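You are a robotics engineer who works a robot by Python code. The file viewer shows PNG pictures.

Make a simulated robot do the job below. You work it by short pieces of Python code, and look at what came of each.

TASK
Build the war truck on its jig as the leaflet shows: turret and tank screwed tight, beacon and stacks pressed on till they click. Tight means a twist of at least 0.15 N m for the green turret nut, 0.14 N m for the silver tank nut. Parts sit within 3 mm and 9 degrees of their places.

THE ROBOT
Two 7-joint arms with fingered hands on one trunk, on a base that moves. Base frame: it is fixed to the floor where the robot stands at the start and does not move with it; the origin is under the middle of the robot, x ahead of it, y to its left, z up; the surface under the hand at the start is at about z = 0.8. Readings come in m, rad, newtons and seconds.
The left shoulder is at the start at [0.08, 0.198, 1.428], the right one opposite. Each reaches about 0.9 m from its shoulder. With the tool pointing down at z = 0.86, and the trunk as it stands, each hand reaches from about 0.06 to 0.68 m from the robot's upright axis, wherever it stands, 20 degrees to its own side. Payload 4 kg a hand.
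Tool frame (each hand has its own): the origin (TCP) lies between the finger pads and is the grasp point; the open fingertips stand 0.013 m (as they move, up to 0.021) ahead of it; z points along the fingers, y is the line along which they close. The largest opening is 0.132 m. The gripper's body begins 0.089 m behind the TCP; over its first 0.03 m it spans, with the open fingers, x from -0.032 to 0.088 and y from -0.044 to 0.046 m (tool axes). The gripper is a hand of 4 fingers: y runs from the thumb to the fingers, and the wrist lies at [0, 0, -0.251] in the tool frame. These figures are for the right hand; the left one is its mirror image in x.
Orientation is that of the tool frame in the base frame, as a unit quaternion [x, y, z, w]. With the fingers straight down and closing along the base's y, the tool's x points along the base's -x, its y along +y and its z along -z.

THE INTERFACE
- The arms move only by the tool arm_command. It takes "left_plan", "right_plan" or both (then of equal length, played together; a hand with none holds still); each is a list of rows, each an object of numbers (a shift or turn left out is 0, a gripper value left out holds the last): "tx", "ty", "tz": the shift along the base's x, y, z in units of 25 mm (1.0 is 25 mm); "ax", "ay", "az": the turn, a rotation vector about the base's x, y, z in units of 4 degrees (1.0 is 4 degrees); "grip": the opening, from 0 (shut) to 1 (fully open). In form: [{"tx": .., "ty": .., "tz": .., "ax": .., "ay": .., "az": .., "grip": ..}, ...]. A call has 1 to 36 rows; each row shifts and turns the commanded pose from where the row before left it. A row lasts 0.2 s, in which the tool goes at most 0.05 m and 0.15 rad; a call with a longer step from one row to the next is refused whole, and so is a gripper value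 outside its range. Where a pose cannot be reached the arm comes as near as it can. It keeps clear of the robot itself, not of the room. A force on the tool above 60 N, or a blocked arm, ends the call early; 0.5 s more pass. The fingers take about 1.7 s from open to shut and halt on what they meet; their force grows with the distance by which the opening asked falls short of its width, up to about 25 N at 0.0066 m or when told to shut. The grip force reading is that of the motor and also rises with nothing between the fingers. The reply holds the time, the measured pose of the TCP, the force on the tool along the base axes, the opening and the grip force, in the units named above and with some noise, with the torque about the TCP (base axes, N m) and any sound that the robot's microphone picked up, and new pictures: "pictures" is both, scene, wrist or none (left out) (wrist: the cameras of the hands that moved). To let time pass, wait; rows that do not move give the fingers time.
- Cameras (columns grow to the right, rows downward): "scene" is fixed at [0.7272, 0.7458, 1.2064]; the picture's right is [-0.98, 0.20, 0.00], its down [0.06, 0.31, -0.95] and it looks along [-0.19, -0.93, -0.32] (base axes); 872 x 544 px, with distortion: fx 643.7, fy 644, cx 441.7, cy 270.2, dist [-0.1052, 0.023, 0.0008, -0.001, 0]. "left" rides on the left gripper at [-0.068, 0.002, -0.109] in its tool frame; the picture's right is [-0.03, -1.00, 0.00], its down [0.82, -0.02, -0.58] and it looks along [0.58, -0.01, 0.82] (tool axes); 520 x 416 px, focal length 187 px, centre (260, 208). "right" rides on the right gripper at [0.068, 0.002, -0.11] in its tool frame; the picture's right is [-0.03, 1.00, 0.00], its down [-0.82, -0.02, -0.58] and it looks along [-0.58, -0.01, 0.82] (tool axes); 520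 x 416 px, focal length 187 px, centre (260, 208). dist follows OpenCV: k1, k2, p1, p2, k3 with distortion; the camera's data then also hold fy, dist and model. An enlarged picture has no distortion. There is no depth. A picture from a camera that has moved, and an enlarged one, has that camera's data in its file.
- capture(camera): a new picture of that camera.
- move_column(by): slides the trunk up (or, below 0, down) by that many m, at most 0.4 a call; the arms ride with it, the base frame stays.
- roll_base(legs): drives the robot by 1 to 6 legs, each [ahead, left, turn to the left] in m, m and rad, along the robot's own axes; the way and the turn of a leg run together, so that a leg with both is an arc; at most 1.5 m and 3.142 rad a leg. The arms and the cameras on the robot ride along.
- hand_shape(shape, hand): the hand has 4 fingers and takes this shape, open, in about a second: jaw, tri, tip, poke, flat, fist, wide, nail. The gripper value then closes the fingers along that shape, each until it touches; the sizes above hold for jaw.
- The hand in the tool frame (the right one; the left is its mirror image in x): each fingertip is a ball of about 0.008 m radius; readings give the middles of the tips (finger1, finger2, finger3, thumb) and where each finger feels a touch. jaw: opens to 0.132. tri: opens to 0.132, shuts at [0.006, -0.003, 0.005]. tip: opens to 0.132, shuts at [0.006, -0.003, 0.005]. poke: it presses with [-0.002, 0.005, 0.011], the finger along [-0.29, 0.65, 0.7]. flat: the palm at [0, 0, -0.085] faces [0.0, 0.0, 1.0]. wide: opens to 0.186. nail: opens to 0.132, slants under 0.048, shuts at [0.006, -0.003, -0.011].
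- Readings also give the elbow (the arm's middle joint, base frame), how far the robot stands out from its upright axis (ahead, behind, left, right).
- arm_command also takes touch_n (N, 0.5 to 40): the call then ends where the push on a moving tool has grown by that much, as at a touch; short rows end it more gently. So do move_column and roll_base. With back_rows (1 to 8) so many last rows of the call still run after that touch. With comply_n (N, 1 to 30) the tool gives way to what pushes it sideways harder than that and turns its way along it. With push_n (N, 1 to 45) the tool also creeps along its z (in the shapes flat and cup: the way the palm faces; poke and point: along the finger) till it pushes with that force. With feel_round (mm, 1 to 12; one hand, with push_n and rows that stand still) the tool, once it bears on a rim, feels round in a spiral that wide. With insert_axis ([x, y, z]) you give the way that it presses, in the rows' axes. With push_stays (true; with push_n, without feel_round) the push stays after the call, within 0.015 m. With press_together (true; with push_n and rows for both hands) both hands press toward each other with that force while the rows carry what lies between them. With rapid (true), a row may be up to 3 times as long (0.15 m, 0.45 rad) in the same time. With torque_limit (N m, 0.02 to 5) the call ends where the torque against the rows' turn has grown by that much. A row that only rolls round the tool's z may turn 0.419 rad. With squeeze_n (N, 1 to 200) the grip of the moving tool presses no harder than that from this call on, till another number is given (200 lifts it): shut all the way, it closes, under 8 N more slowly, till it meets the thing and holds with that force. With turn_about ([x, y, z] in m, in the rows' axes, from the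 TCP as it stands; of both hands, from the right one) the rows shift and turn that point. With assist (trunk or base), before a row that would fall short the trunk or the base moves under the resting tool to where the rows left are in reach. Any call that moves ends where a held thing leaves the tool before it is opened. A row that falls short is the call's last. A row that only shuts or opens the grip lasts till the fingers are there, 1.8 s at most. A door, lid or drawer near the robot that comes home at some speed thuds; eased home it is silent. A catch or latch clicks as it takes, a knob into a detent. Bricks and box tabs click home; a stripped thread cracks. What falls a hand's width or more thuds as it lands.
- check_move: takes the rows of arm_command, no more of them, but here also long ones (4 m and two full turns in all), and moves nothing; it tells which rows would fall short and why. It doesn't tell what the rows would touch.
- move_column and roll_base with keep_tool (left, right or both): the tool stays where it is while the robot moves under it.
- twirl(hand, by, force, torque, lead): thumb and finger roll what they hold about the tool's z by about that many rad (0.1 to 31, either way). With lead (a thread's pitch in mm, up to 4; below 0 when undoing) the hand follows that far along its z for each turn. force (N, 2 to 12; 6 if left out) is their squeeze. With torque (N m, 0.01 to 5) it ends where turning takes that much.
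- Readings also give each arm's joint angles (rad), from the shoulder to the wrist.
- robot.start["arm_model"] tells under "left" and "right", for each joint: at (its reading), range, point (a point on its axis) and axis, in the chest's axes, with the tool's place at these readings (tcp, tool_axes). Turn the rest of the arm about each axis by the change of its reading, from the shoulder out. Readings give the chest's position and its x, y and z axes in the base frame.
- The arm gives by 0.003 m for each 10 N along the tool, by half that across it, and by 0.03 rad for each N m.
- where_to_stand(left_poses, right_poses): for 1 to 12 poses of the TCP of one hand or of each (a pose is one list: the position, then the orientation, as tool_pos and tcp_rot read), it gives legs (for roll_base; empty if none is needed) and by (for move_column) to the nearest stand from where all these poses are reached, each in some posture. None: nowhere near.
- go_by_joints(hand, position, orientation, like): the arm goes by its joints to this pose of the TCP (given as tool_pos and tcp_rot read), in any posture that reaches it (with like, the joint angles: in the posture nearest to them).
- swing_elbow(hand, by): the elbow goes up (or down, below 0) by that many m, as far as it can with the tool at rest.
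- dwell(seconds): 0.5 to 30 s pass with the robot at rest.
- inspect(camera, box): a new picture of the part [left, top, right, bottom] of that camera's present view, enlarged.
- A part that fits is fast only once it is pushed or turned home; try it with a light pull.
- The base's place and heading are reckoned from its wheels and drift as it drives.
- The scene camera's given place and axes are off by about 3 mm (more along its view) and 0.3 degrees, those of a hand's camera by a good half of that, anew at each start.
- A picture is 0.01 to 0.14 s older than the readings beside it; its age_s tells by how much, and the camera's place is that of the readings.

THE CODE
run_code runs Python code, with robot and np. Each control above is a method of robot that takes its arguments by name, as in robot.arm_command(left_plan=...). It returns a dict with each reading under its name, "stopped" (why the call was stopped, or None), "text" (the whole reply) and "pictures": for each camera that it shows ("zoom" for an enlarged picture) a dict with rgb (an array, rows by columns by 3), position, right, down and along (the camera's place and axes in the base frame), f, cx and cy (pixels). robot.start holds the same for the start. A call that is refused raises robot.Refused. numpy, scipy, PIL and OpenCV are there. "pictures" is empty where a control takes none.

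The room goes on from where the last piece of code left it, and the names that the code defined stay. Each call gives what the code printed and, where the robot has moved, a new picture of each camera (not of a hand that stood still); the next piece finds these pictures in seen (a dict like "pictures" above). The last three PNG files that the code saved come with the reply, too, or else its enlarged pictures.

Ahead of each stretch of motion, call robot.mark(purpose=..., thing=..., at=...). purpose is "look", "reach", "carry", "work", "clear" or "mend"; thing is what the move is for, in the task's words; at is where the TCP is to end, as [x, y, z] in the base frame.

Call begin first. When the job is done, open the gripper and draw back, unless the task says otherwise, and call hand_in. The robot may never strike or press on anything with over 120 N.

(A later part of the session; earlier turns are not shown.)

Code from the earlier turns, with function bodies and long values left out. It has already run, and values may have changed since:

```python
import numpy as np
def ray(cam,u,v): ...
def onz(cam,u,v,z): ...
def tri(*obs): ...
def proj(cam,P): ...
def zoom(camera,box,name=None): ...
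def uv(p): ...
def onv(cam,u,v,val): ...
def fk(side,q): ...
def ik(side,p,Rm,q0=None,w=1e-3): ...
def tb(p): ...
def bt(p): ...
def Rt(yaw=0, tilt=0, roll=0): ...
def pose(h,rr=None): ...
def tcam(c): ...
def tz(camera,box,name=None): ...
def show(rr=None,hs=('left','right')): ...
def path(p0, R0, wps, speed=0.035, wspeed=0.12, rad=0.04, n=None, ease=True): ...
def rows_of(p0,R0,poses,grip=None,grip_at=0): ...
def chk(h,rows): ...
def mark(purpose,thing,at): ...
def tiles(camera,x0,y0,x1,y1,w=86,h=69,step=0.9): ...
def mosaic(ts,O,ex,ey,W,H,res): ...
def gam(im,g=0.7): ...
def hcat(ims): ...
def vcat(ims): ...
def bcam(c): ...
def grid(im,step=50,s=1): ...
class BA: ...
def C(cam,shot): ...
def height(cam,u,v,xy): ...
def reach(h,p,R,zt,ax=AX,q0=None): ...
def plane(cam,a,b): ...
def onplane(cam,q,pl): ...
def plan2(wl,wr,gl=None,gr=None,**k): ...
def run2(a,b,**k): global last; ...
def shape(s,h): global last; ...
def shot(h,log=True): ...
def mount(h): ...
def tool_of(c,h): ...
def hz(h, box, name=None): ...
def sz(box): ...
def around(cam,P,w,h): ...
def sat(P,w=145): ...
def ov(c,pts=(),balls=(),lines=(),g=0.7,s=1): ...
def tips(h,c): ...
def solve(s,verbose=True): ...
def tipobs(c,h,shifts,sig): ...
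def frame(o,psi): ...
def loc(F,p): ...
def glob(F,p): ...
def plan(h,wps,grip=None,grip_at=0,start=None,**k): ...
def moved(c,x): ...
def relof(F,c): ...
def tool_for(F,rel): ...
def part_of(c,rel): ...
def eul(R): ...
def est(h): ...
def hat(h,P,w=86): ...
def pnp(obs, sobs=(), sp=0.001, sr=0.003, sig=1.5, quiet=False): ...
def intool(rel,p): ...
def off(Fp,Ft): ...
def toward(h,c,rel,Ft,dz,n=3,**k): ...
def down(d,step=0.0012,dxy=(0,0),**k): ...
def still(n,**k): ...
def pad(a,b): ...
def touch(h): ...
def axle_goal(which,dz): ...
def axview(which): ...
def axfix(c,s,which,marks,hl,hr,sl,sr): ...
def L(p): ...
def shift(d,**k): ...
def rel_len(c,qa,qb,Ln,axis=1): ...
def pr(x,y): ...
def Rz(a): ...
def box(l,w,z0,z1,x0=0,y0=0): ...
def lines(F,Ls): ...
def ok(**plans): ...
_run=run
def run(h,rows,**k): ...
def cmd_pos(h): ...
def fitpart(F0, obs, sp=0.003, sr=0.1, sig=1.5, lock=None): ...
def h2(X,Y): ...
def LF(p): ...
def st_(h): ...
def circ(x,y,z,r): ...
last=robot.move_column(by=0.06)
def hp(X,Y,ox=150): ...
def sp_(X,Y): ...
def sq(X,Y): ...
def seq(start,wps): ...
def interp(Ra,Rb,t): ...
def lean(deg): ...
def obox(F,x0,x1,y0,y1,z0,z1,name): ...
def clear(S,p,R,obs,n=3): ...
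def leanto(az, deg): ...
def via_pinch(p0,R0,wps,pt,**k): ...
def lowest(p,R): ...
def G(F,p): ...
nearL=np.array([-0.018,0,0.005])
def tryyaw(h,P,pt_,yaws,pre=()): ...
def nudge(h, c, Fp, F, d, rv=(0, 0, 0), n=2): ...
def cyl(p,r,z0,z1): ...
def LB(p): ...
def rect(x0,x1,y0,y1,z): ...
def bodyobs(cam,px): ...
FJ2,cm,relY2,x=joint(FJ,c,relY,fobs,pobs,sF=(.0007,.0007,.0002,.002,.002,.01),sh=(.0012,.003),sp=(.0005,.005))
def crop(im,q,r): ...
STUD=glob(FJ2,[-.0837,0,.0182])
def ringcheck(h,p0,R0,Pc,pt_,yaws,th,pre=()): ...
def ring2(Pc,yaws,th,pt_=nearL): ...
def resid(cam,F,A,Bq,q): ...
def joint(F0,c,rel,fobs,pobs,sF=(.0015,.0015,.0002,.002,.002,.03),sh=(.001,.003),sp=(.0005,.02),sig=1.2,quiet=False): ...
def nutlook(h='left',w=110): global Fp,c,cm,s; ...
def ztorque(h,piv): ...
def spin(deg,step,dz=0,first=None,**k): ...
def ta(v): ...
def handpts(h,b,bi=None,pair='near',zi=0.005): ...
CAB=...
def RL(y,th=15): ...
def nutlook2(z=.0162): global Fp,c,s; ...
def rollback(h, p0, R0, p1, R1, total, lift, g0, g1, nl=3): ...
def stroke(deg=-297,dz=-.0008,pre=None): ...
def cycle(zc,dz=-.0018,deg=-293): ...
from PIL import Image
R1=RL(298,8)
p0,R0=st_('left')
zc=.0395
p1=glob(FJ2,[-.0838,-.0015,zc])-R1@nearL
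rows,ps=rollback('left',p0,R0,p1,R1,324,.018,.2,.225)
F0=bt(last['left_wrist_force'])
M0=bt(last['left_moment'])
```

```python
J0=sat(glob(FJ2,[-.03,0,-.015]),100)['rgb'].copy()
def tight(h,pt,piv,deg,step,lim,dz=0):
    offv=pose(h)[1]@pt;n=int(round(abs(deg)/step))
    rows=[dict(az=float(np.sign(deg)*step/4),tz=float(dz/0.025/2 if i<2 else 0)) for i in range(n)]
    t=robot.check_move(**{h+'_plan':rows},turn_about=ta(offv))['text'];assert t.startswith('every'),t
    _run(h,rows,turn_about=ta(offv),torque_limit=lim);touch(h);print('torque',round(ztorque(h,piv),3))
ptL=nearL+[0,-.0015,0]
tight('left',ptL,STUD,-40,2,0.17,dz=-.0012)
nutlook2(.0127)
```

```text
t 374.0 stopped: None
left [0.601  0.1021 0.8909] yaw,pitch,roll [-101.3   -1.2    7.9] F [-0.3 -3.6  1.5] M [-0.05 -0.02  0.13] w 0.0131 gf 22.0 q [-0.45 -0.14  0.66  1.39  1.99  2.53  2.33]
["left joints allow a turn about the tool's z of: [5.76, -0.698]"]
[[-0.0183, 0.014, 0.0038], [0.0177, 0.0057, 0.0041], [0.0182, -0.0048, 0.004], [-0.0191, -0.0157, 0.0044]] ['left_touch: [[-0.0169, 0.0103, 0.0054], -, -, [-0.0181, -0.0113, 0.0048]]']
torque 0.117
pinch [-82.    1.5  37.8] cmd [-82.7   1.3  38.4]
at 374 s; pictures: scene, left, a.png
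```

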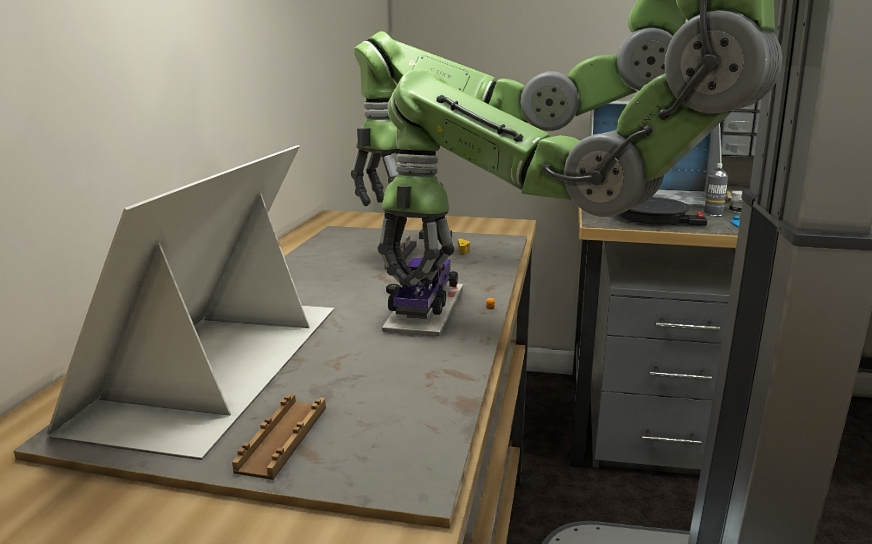

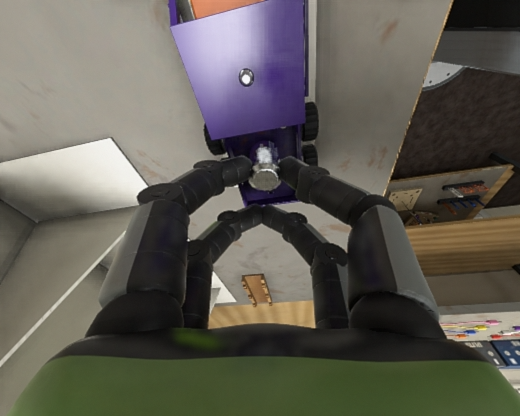

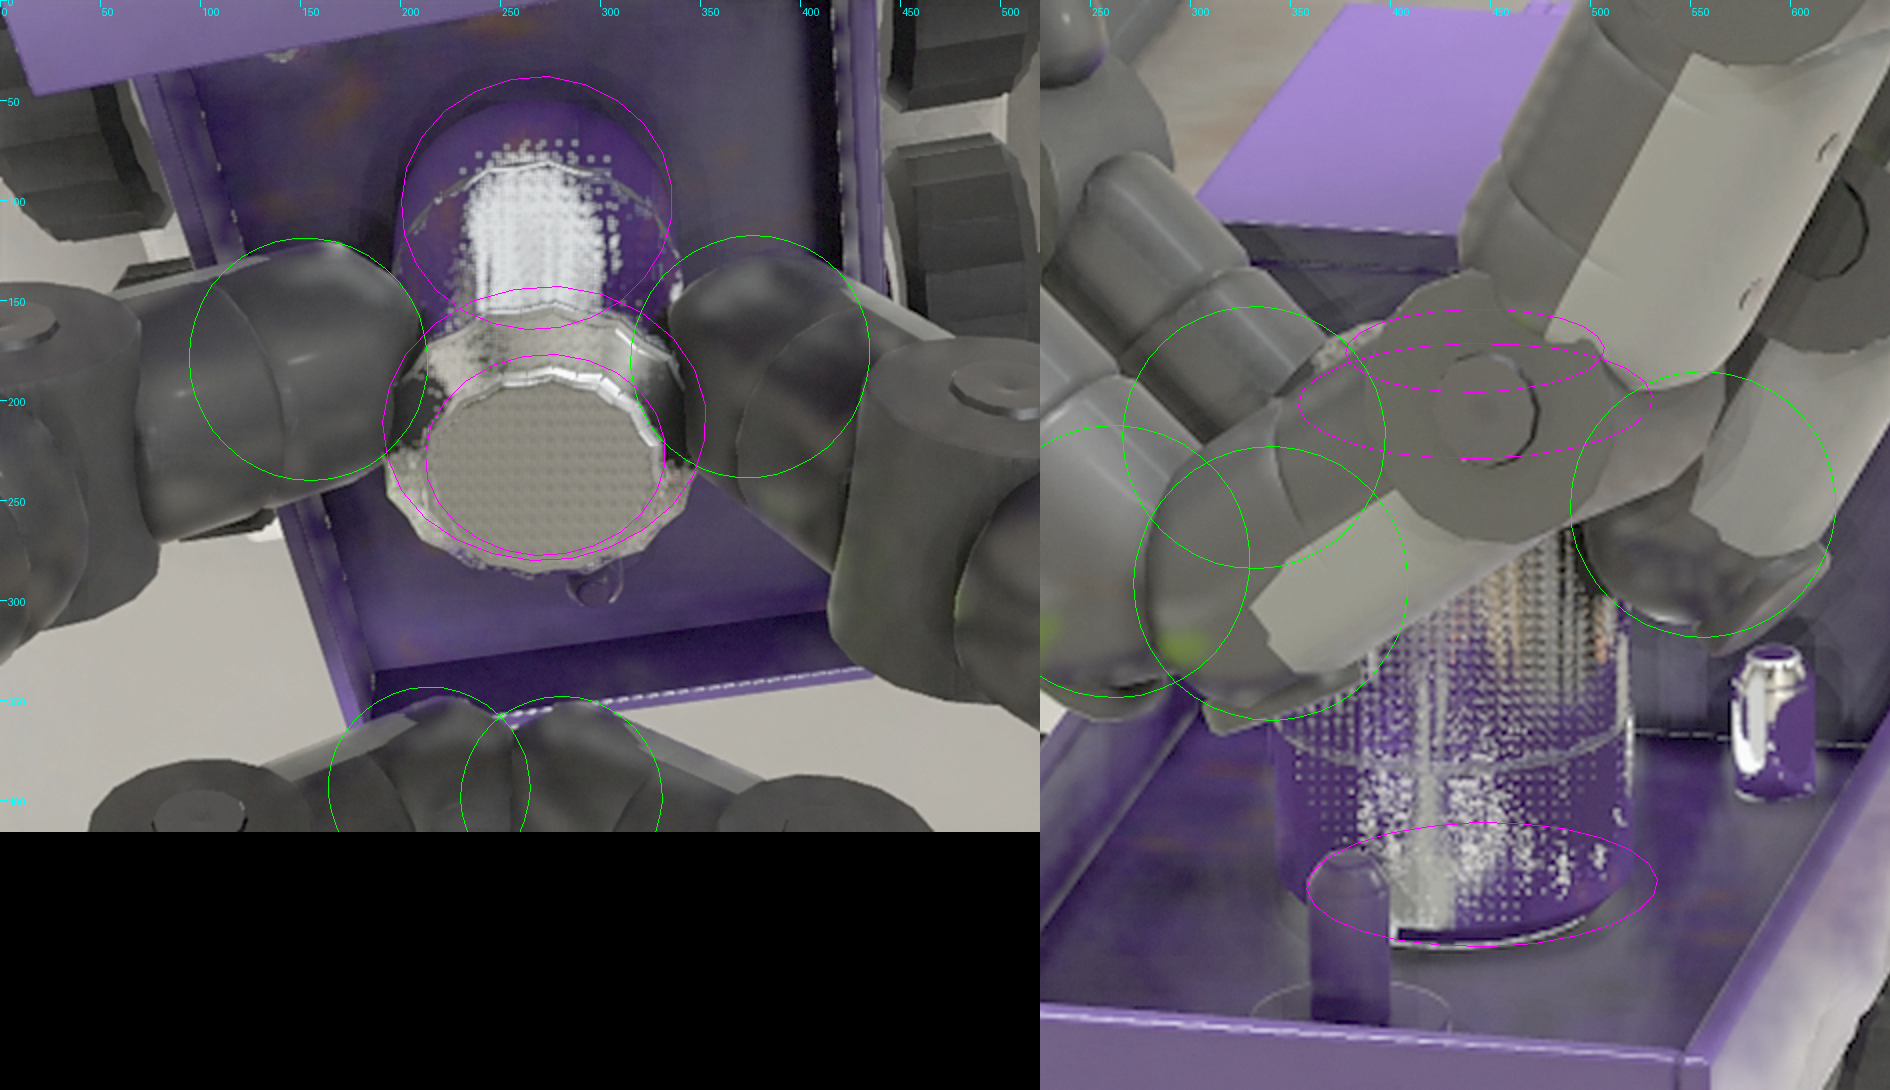

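```python
last=robot.dwell(seconds=1.0);show(hs=('left',));touch('left');print('torque',round(ztorque('left',STUD),3));print(last['text'])
cA=hat('left',STUD+[0,0,.04],60);sA=sat(STUD+[0,0,.008],36)
hcat([ov(cA,s=2,g=.6),ov(sA,s=1,g=.6)]).save('a.png')
```

```text
t 375.0 stopped: None
left [0.601  0.1021 0.8909] yaw,pitch,roll [-101.5   -1.2    7.9] F [-0.  -3.4  2. ] M [-0.03 -0.02  0.15] w 0.0131 gf 21.5 q [-0.45 -0.14  0.66  1.39  1.99  2.53  2.33]
[[-0.0183, 0.014, 0.0038], [0.0177, 0.0057, 0.0041], [0.0182, -0.0048, 0.004], [-0.0191, -0.0157, 0.0044]] ['left_touch: [[-0.0173, 0.0097, 0.0041], -, -, [-0.0184, -0.0125, 0.0039]]']
torque 0.134
time: 375.0
left_tool_pos: [0.5937, -0.1382, 0.8909]
left_tcp_rot: [0.882, 0.466, 0.06, -0.036]
left_wrist_force: [-1.3, -3.1, 2.0]
left_mean force: [-2.17, -3.59, 1.5]
left_moment: [-0.04, -0.01, 0.15]
left_gripper_width: 0.0131
left_grip_force: 21.5
left_shape: tip
left_fingertips: [[-0.0183, 0.014, 0.0038], [0.0177, 0.0057, 0.0041], [0.0182, -0.0048, 0.004], [-0.0191, -0.0157, 0.0044]]
left_touch: [[-0.0173, 0.0097, 0.0041], -, -, [-0.0184, -0.0125, 0.0039]]
left_joint angles: [-0.452, -0.143, 0.656, 1.393, 1.988, 2.529, 2.33]
left_elbow: [0.3739, 0.0592, 1.0766]
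right_tool_pos: [0.6057, -0.4175, 0.9485]
right_tcp_rot: [-0.319, 0.948, 0.001, -0.001]
right_wrist_force: [-0.5, 0.1, -0.1]
right_mean force: [0.15, 0.23, -0.22]
right_moment: [-0.01, 0.01, 0.0]
right_gripper_width: 0.0383
right_grip_force: 0.0
right_shape: jaw
right_fingertips: [[0.0179, 0.0275, 0.0053], [-0.0175, 0.0277, 0.0049], [-0.0174, -0.0285, 0.0053], [0.0186, -0.0286, 0.0066]]
right_joint angles: [-0.012, 0.106, 0.84, 0.965, 2.185, 2.463, -0.414]
right_elbow: [0.3248, -0.3035, 1.1318]
trunk travel left (down, up): [-0.779, 0.061]
robot x, y, heading: [0.1644, -0.024, -0.395]
stands out: [0.626, 0.275, 0.287, 0.279]
chest position: [0.1665, -0.0303, 1.3687]
chest axes: [[0.924, -0.3825, -0.002], [0.3825, 0.924, 0.0011], [0.0015, -0.0018, 1.0]]
at 375 s; pictures: scene, a.png
```

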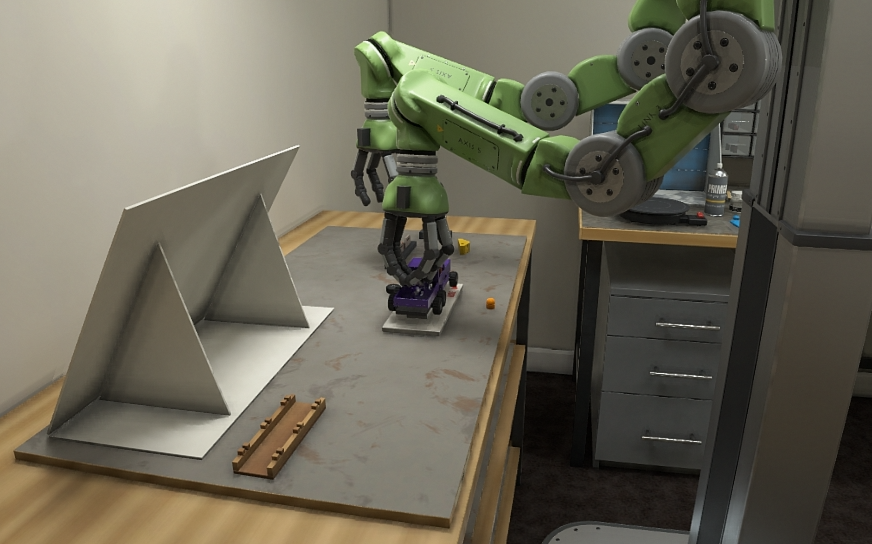

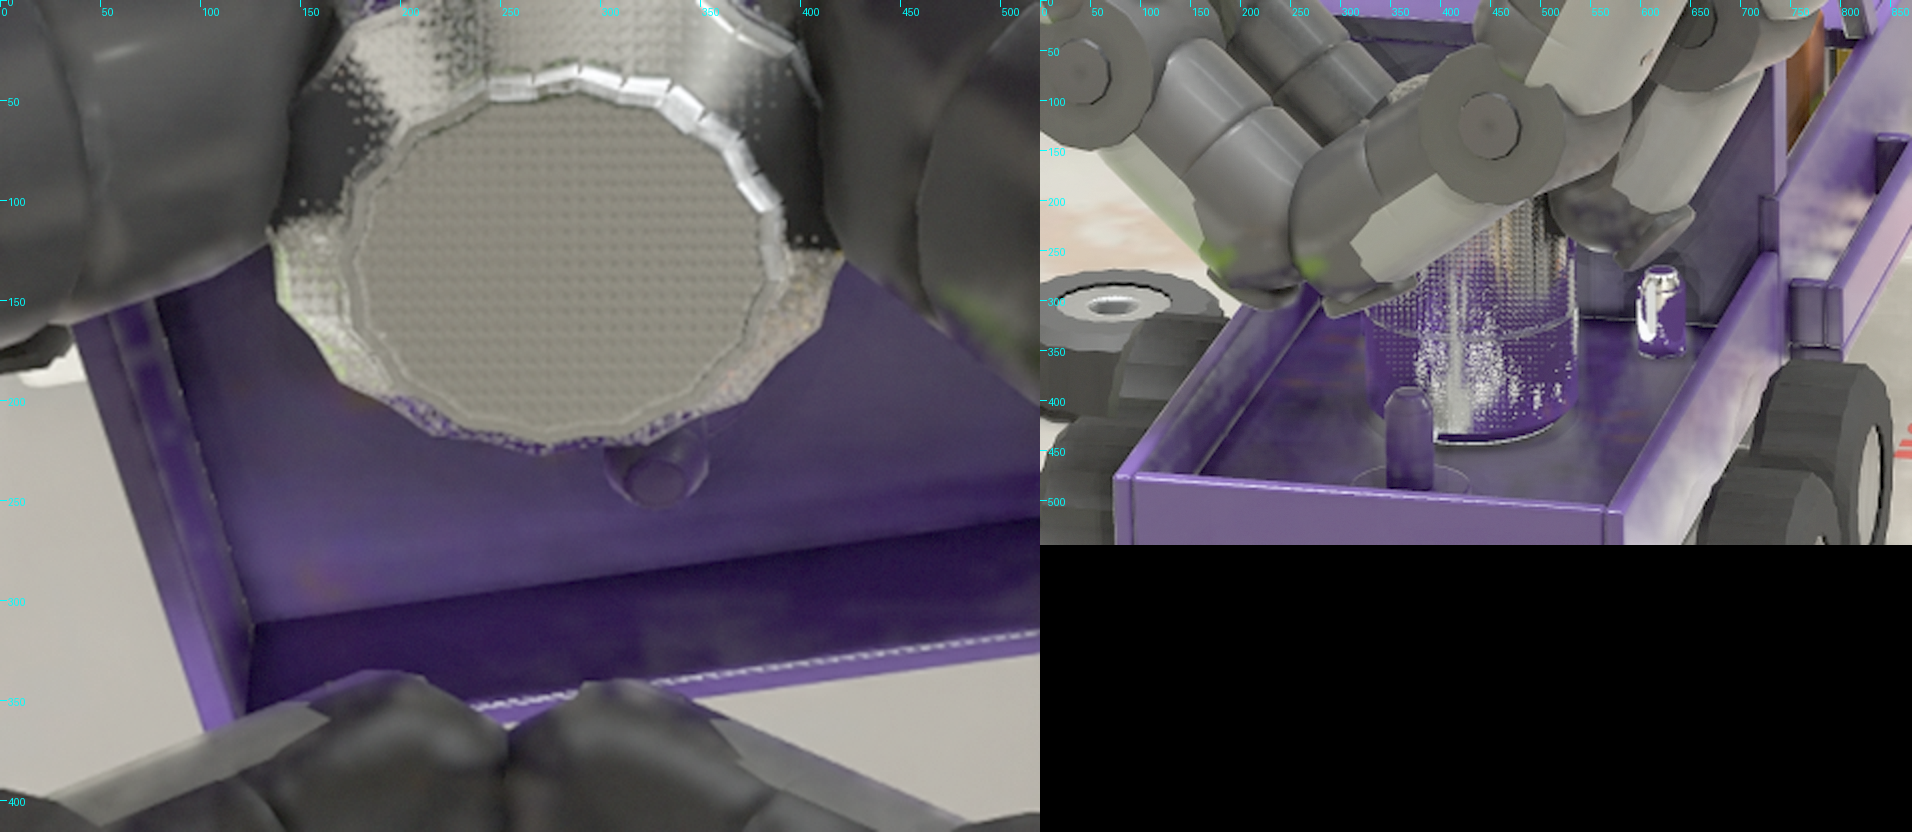

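```python
def tight(h,pt,piv,deg,step,lim,d=(0,0,0)):
    offv=pose(h)[1]@pt;n=int(round(abs(deg)/step))
    rows=[dict(shift(np.array(d)/2*(i<2)),az=float(np.sign(deg)*step/4)) for i in range(n)]
    t=robot.check_move(**{h+'_plan':rows},turn_about=ta(offv))['text'];assert t.startswith('every'),t
    _run(h,rows,turn_about=ta(offv),torque_limit=lim);touch(h);print('torque',round(ztorque(h,piv),3))
tight('left',ptL+[.001,0,0],STUD,-18,2,0.13,d=(0,.001,-.0005))
cB=hat('left',STUD+[0,0,.04],60);sB=sat(STUD+[0,0,.008],36)
hcat([ov(cB,s=2,g=.6),ov(sB,s=1,g=.6)]).save('a.png')
```

```text
t 377.5 stopped: None
left [0.6053 0.0999 0.8919] yaw,pitch,roll [-119.3   -3.9    7.6] F [-0.3 -5.1  2.3] M [-0.03  0.01  0.2 ] w 0.0131 gf 22.4 q [-0.46 -0.17  0.67  1.41  2.04  2.44  2.09]
["left joints allow a turn about the tool's z of: [5.411, -1.047]"]
[[-0.0183, 0.014, 0.0038], [0.0177, 0.0057, 0.0041], [0.0182, -0.0048, 0.004], [-0.0191, -0.0157, 0.0044]] ['left_touch: [[-0.0176, 0.0101, 0.0053], -, -, [-0.0183, -0.0104, 0.0042]]']
torque 0.156
at 378 s; pictures: scene, left, a.png
```

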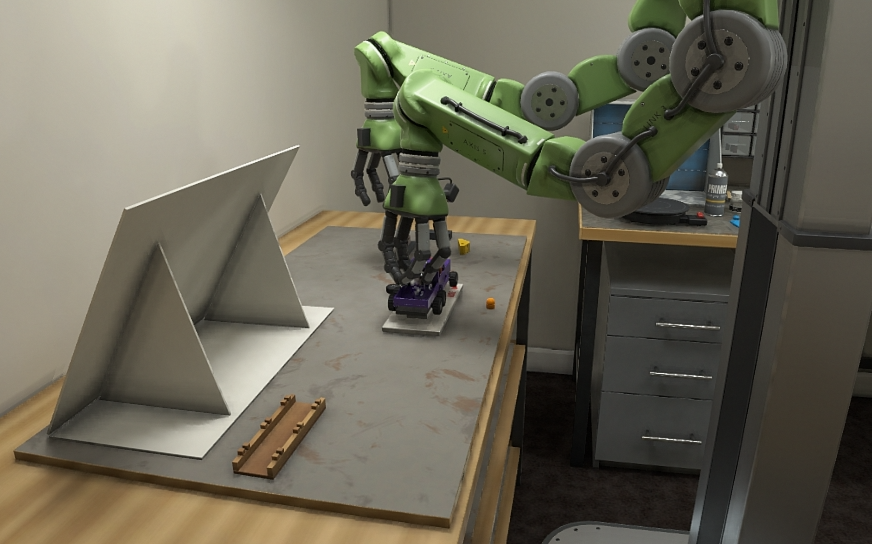

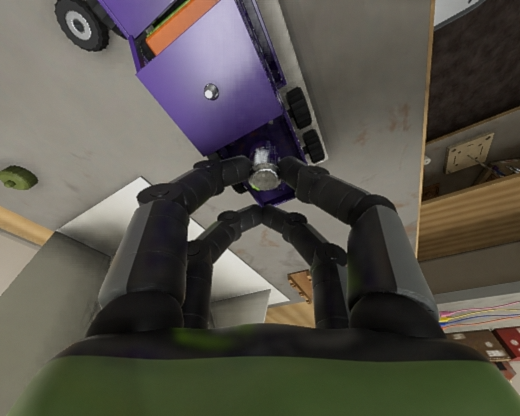

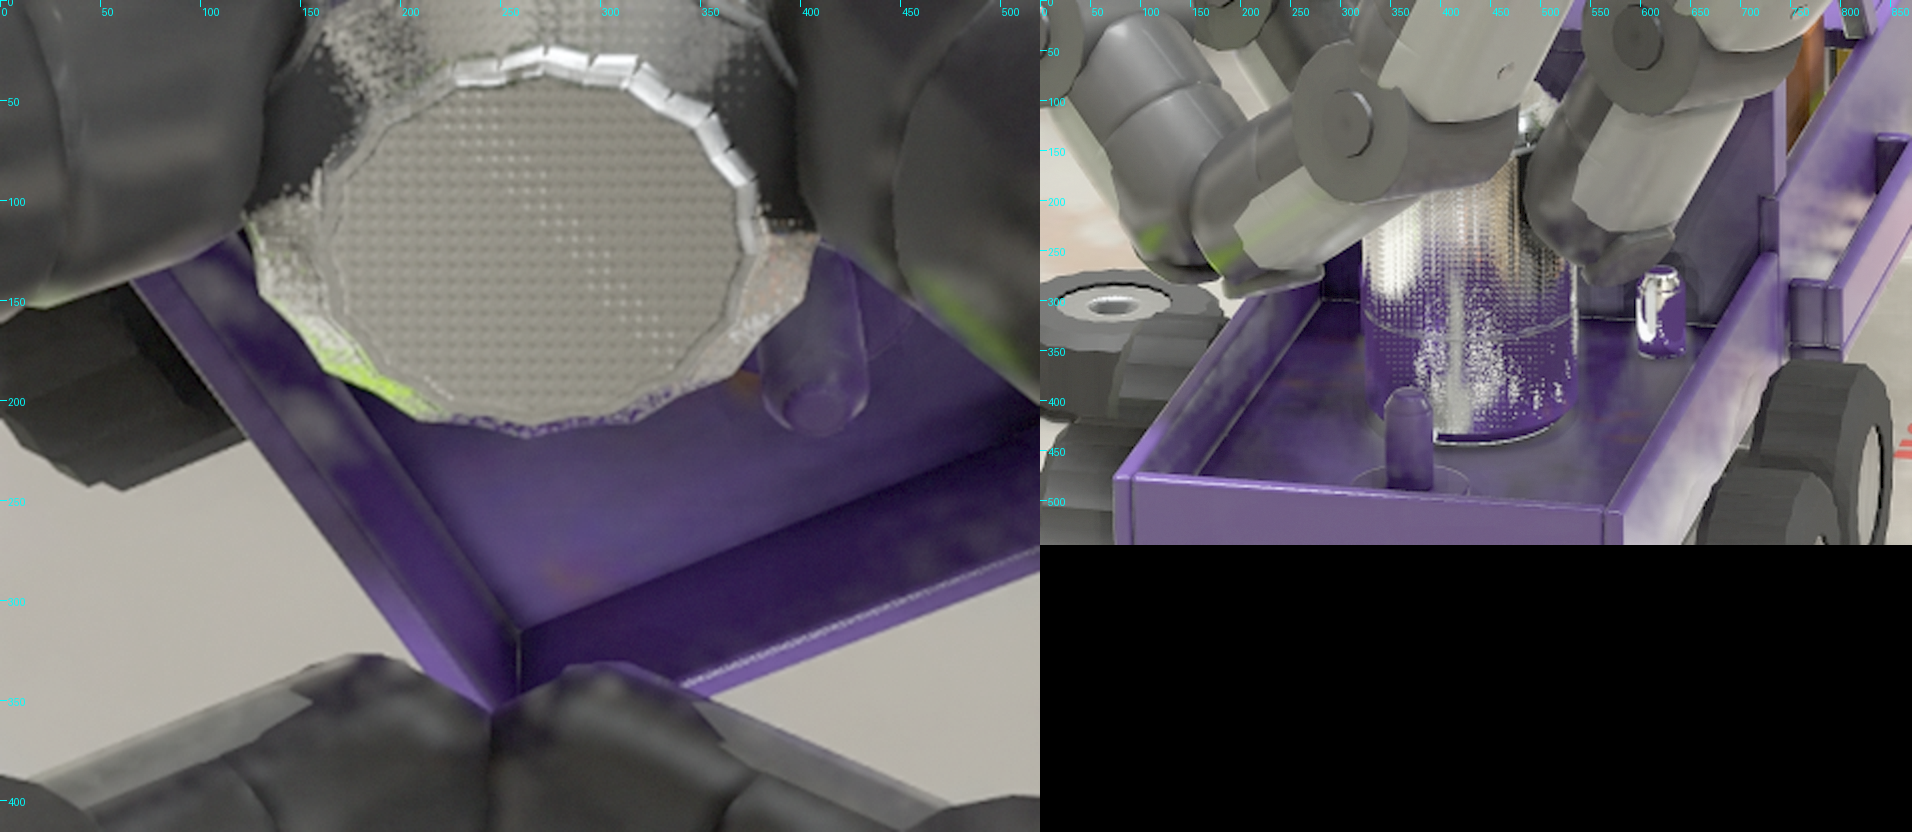

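```python
p0,R0=st_('left');pe,Re=est('left')
print((loc(FJ2,pe+Re@nearL)*1000).round(1),(loc(FJ2,p0+R0@nearL)*1000).round(1))
for b in (.0158,.021,.023): print(clear(handpts('left',b,.008),pe,Re,CAB,2))
nutlook2(.0127)
```

```text
[-81.2   0.8  38.5] [-83.5   1.   37.9]
[(np.float64(1.8), 'roof', [-18.0, 33.0, -6.0]), (np.float64(7.7), 'bed', [-21.0, 17.0, 13.0])]
[(np.float64(1.3), 'roof', [-18.0, 35.0, -4.0]), (np.float64(7.7), 'bed', [-21.0, 22.0, 13.0])]
[(np.float64(1.5), 'roof', [-18.0, 34.0, -2.0]), (np.float64(7.7), 'bed', [-21.0, 24.0, 13.0])]
pinch [-81.2   0.8  38.5] cmd [-83.5   1.   37.9]
at 378 s; pictures: scene, a.png
```

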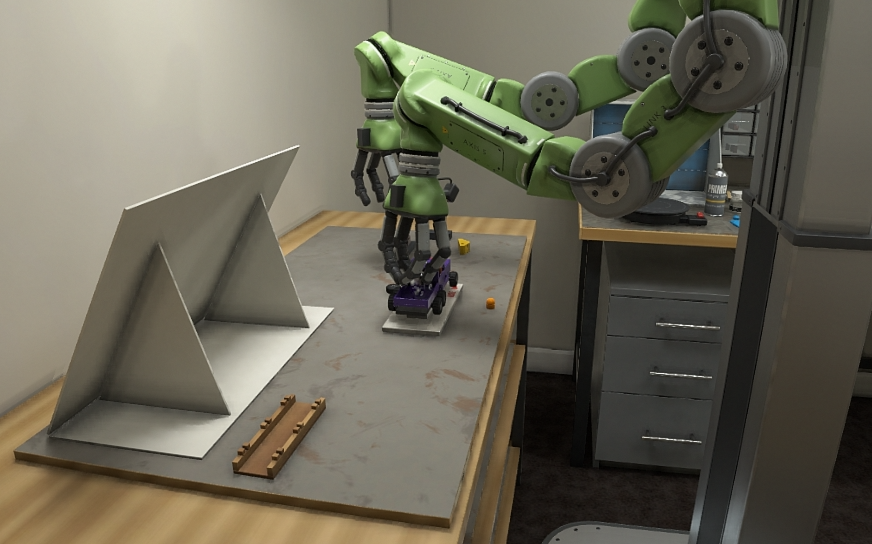

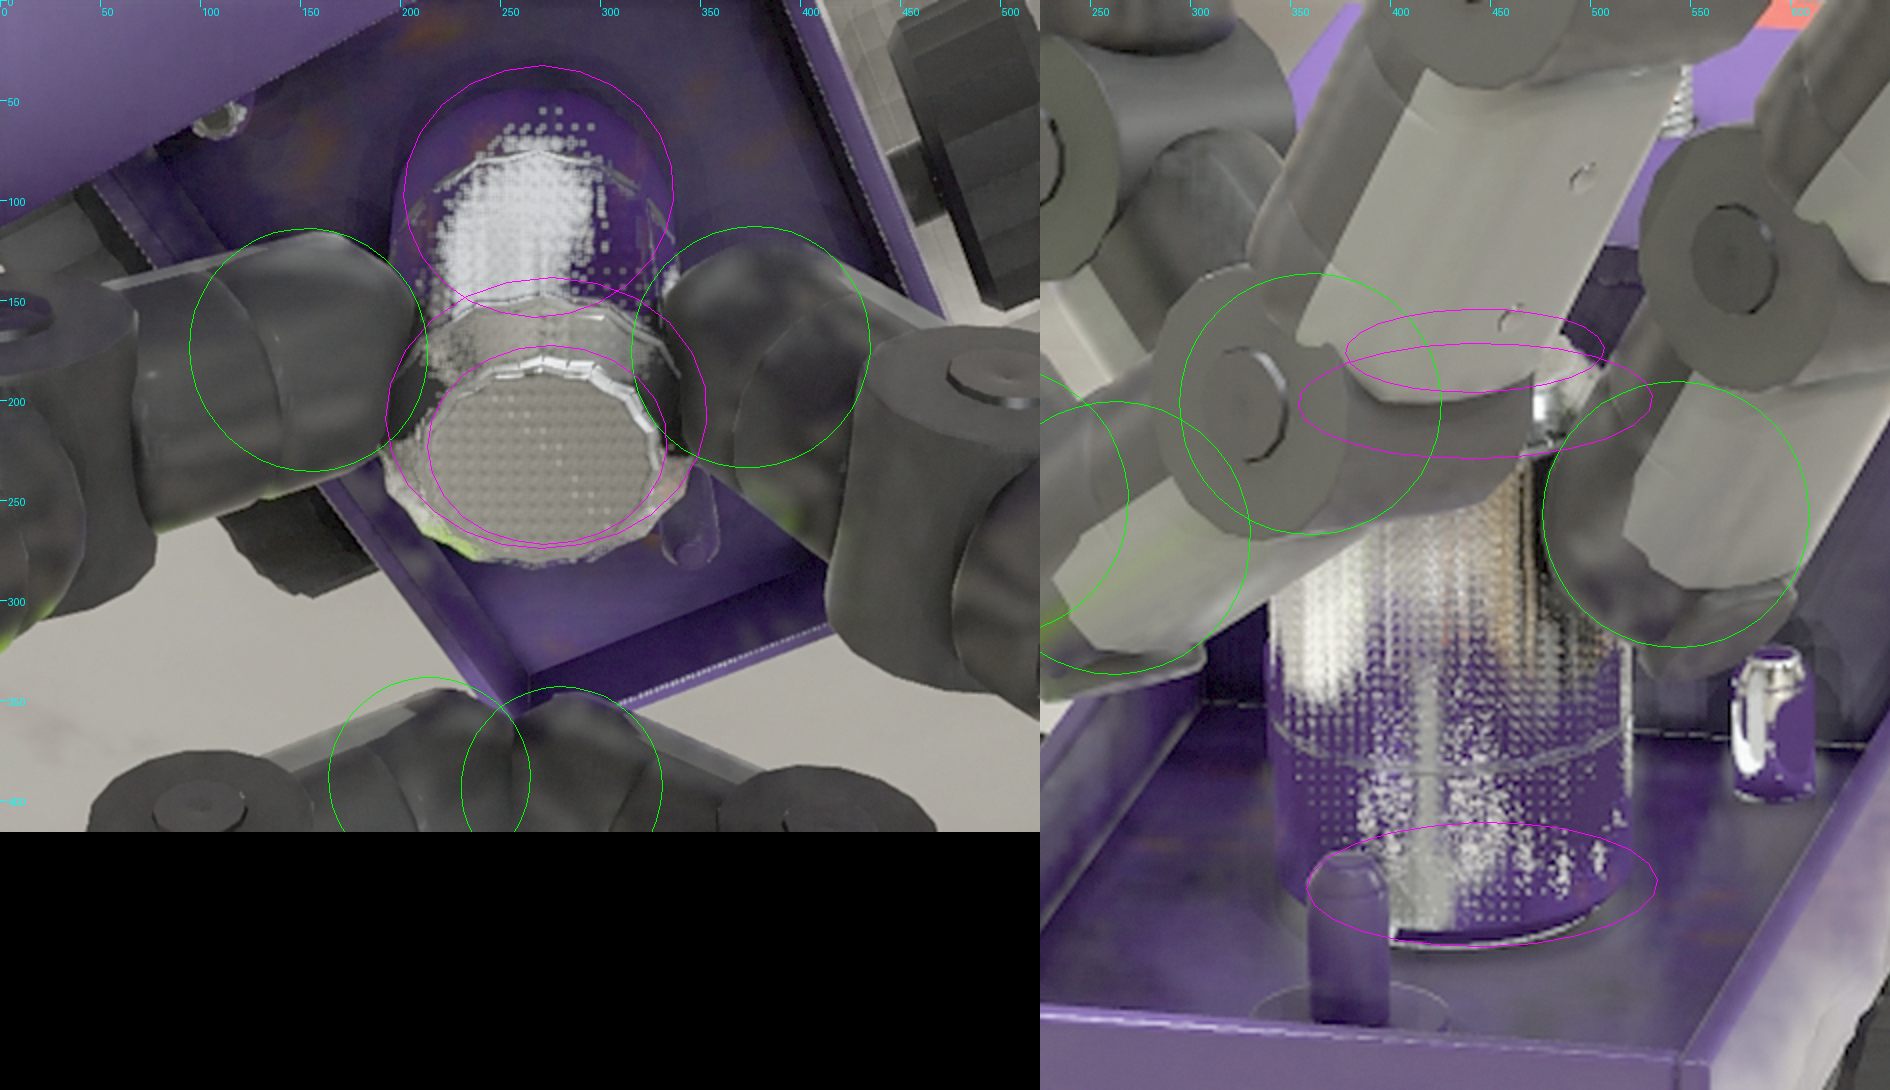

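```python
R1=RL(290,8);p1=glob(FJ2,[-.0850,-.0002,.0393])-R1@nearL
ps=via_pinch(p0,R0,[(p1+R1@nearL,R1)],nearL,wspeed=.145)
rows=[dict(grip=.215),{}]+rows_of(p0,R0,ps)+[{},{}]
mark('work','tank nut',p1)
run('left',rows);touch('left');print('torque bias',round(ztorque('left',STUD),3))
nutlook2(.0127)
```

```text
t 381.3 stopped: None
left [0.59   0.1054 0.8932] yaw,pitch,roll [-70.2   2.6   7.7] F [ 0.8 -0.8  0.3] M [-0.02 -0.03  0.  ] w 0.0281 gf 0.1 q [-0.44 -0.1   0.6   1.42  1.87  2.7   2.72]
["left joints allow a turn about the tool's z of: [6.109, -0.349]"]
[[-0.0187, 0.0222, 0.0045], [0.0174, 0.0221, 0.0063], [0.0186, -0.022, 0.0048], [-0.018, -0.0225, 0.0047]] []
torque bias -0.009
pinch [-85.8   0.2  40. ] cmd [-85.   -0.1  39. ]
at 381 s; pictures: scene, left, a.png
```

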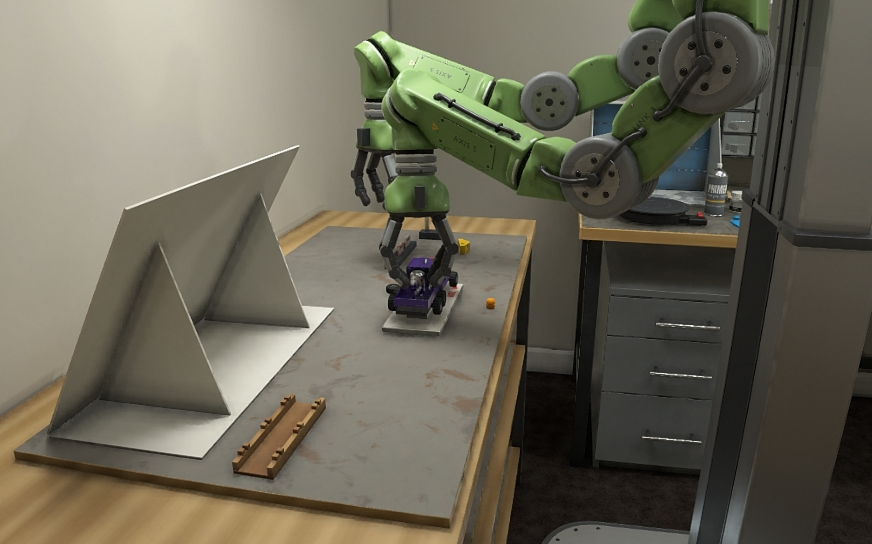

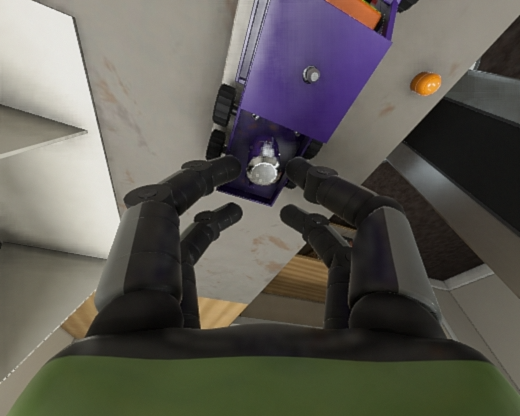

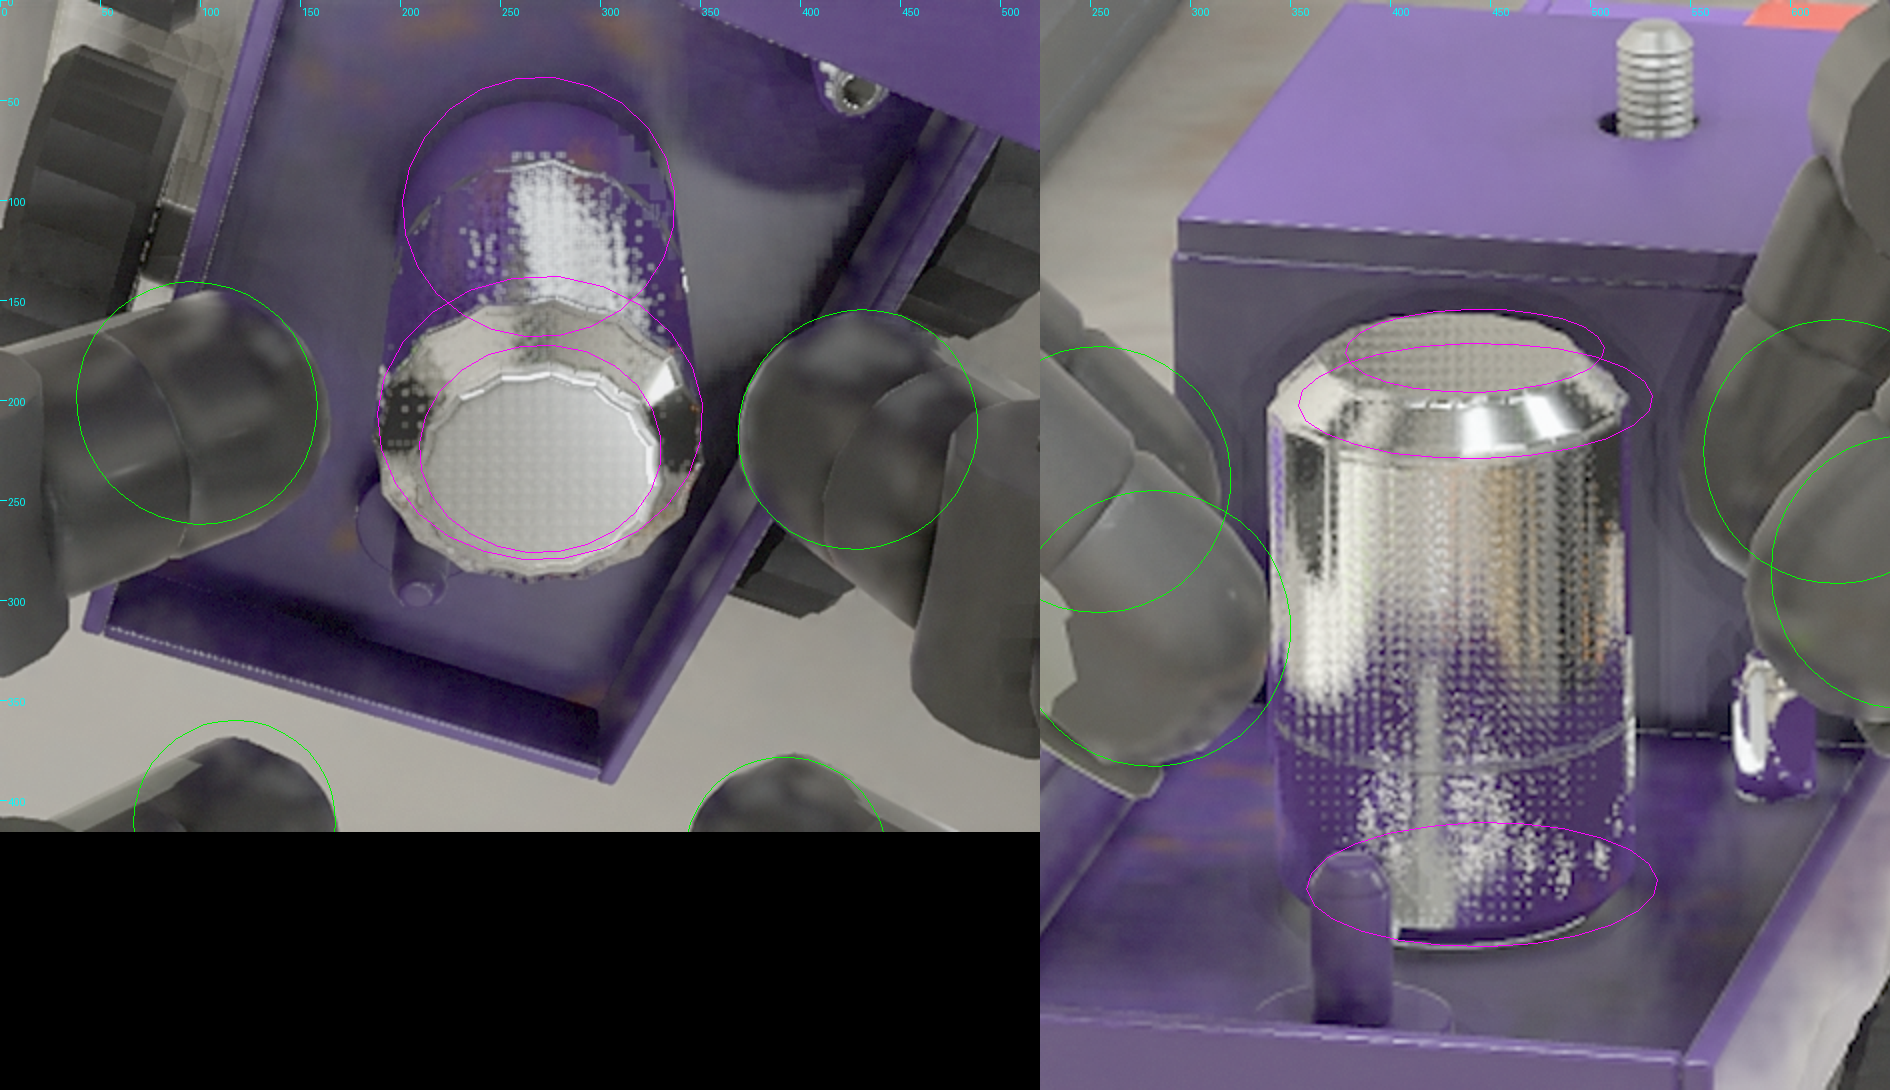

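```python
_run('left',[dict(grip=0.0)],squeeze_n=24);touch('left');print('torque bias',round(ztorque('left',STUD),3))
cA=hat('left',STUD+[0,0,.04],60)
STUD2=glob(FJ2,[-.0848,.0008,0])
tight('left',nearL,STUD2,-32,2,0.23,d=(0,0,-.001))
cB=hat('left',STUD+[0,0,.04],60)
last=robot.dwell(seconds=0.5);show(hs=('left',));print('torque',round(ztorque('left',STUD2),3))
hcat([ov(cA,s=2,g=.6),ov(cB,s=2,g=.6)]).save('a.png')
```

```text
t 382.4 stopped: None
left [0.5901 0.1054 0.8932] yaw,pitch,roll [-70.3   2.5   7.7] F [ 0.9  0.5 -0.1] M [0.01 0.   0.01] w 0.0133 gf 3.4 q [-0.44 -0.1   0.6   1.42  1.87  2.7   2.72]
["left joints allow a turn about the tool's z of: [6.109, -0.349]"]
[[-0.018, 0.0178, 0.0065], [0.0183, 0.0068, 0.0055], [0.0172, -0.0091, 0.0061], [-0.0181, -0.0191, 0.0045]] ['left_touch: [[-0.019, 0.0112, 0.005], -, -, -]']
torque bias -0.009
t 388.0 stopped: stopped in row 16 (left hand): the torque grew by the amount asked; the commanded pose is now the measured one
left [0.6004 0.1047 0.8924] yaw,pitch,roll [-97.   -1.2   7.6] F [ 0.7 -0.5  0.3] M [-0.01 -0.06  0.21] w 0.0129 gf 24.0 q [-0.44 -0.13  0.61  1.44  1.97  2.56  2.38]
["left joints allow a turn about the tool's z of: [5.76, -0.698]", 'stopped in row 16 (left hand): the torque grew by the amount asked; the commanded pose is now the measured one']
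[[-0.0177, 0.0158, 0.005], [0.0189, 0.004, 0.004], [0.018, -0.0054, 0.0041], [-0.0186, -0.0164, 0.0034]] ['left_touch: [[-0.0183, 0.0095, 0.0046], -, -, [-0.0184, -0.0109, 0.0039]]']
torque 0.197
t 388.5 stopped: None
left [0.6005 0.1047 0.8924] yaw,pitch,roll [-97.   -1.1   7.5] F [ 1.5 -0.3 -0.4] M [ 0.03 -0.03  0.17] w 0.0129 gf 24.4 q [-0.44 -0.13  0.61  1.44  1.97  2.56  2.38]
torque 0.144
at 388 s; pictures: scene, left
```

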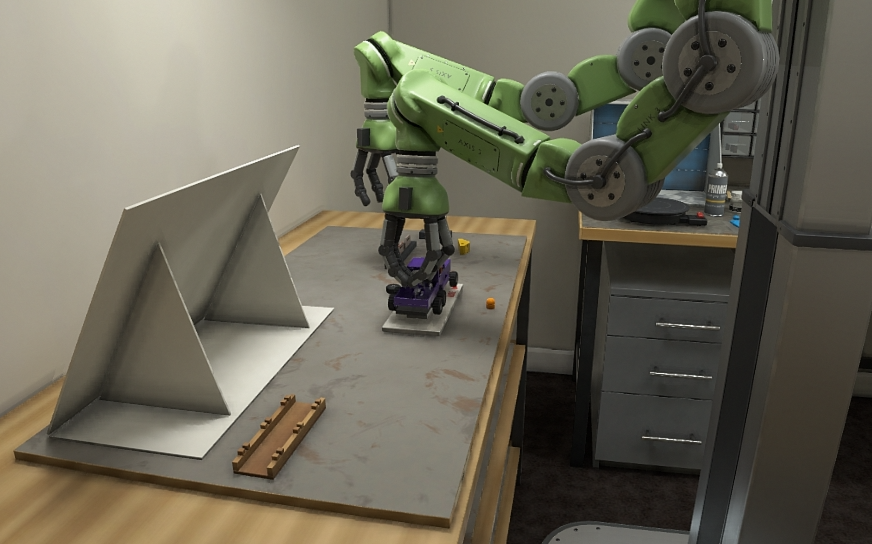

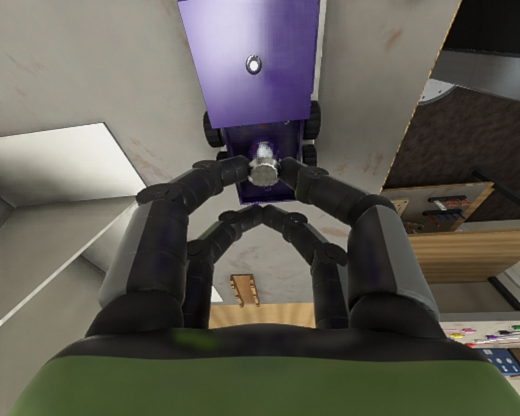

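View a.png

```text
The path a.png is not an absolute path, it should start with `/`. Maybe you meant /a.png?
```

```python
hcat([ov(cA,s=2,g=.6).crop((200,0,900,600)),ov(cB,s=2,g=.6).crop((200,0,900,600))]).save('b.png')
```

```text
at 388 s; pictures: b.png
```

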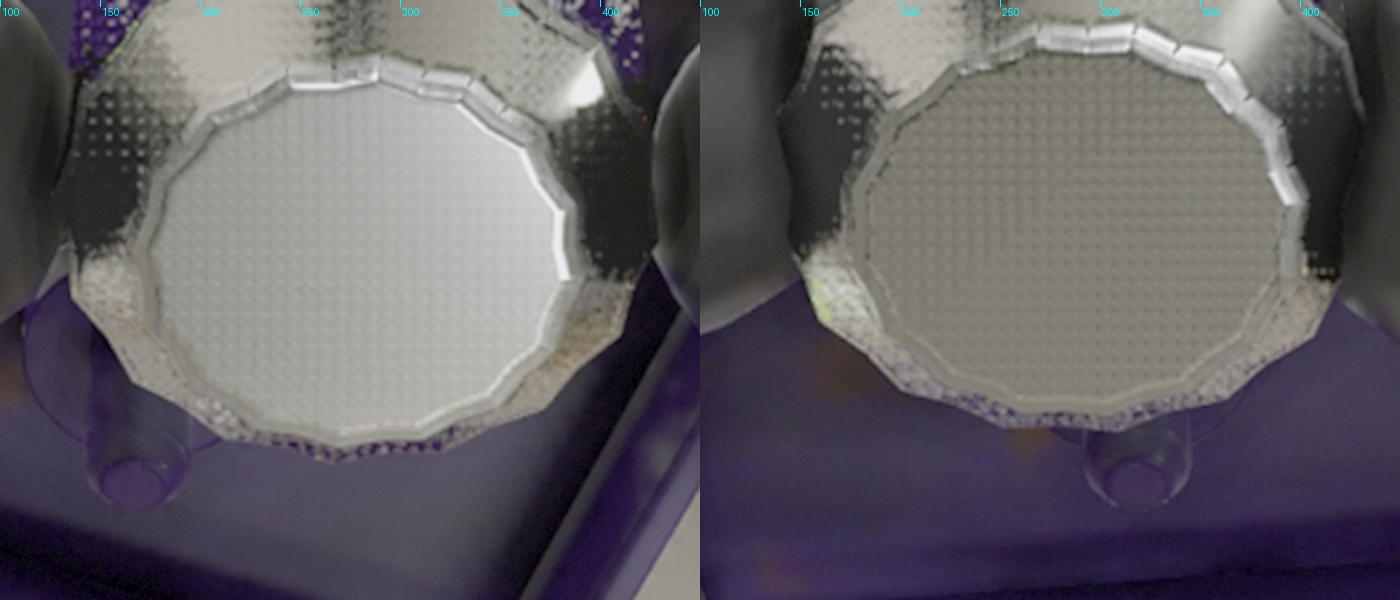

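```python
tight('left',nearL,STUD2,-10,2,0.12,d=(0,0,-.0008))
cC=hat('left',STUD+[0,0,.04],60)
last=robot.dwell(seconds=0.5);show(hs=('left',));print('torque',round(ztorque('left',STUD2),3))
hcat([ov(cB,s=2,g=.6).crop((200,0,900,600)),ov(cC,s=2,g=.6).crop((200,0,900,600))]).save('b.png')
```

```text
t 390.0 stopped: None
left [0.6017 0.1065 0.8922] yaw,pitch,roll [-106.5   -2.4    7.3] F [ 3.3 -1.4  1.3] M [-0.04 -0.08  0.24] w 0.0128 gf 24.0 q [-0.44 -0.14  0.62  1.45  2.01  2.51  2.24]
["left joints allow a turn about the tool's z of: [5.585, -0.873]"]
[[-0.0177, 0.0158, 0.005], [0.0189, 0.004, 0.004], [0.018, -0.0054, 0.0041], [-0.0186, -0.0159, 0.0043]] ['left_touch: [[-0.0198, 0.0112, 0.0042], -, -, [-0.0194, -0.0111, 0.0038]]']
torque 0.174
t 390.5 stopped: None
left [0.6018 0.1065 0.8923] yaw,pitch,roll [-106.5   -2.4    7.3] F [1.9 0.2 1.7] M [-0.05 -0.02  0.22] w 0.0121 gf 24.2 q [-0.44 -0.14  0.62  1.45  2.    2.51  2.24]
torque 0.188
at 390 s; pictures: scene, left, b.png
```

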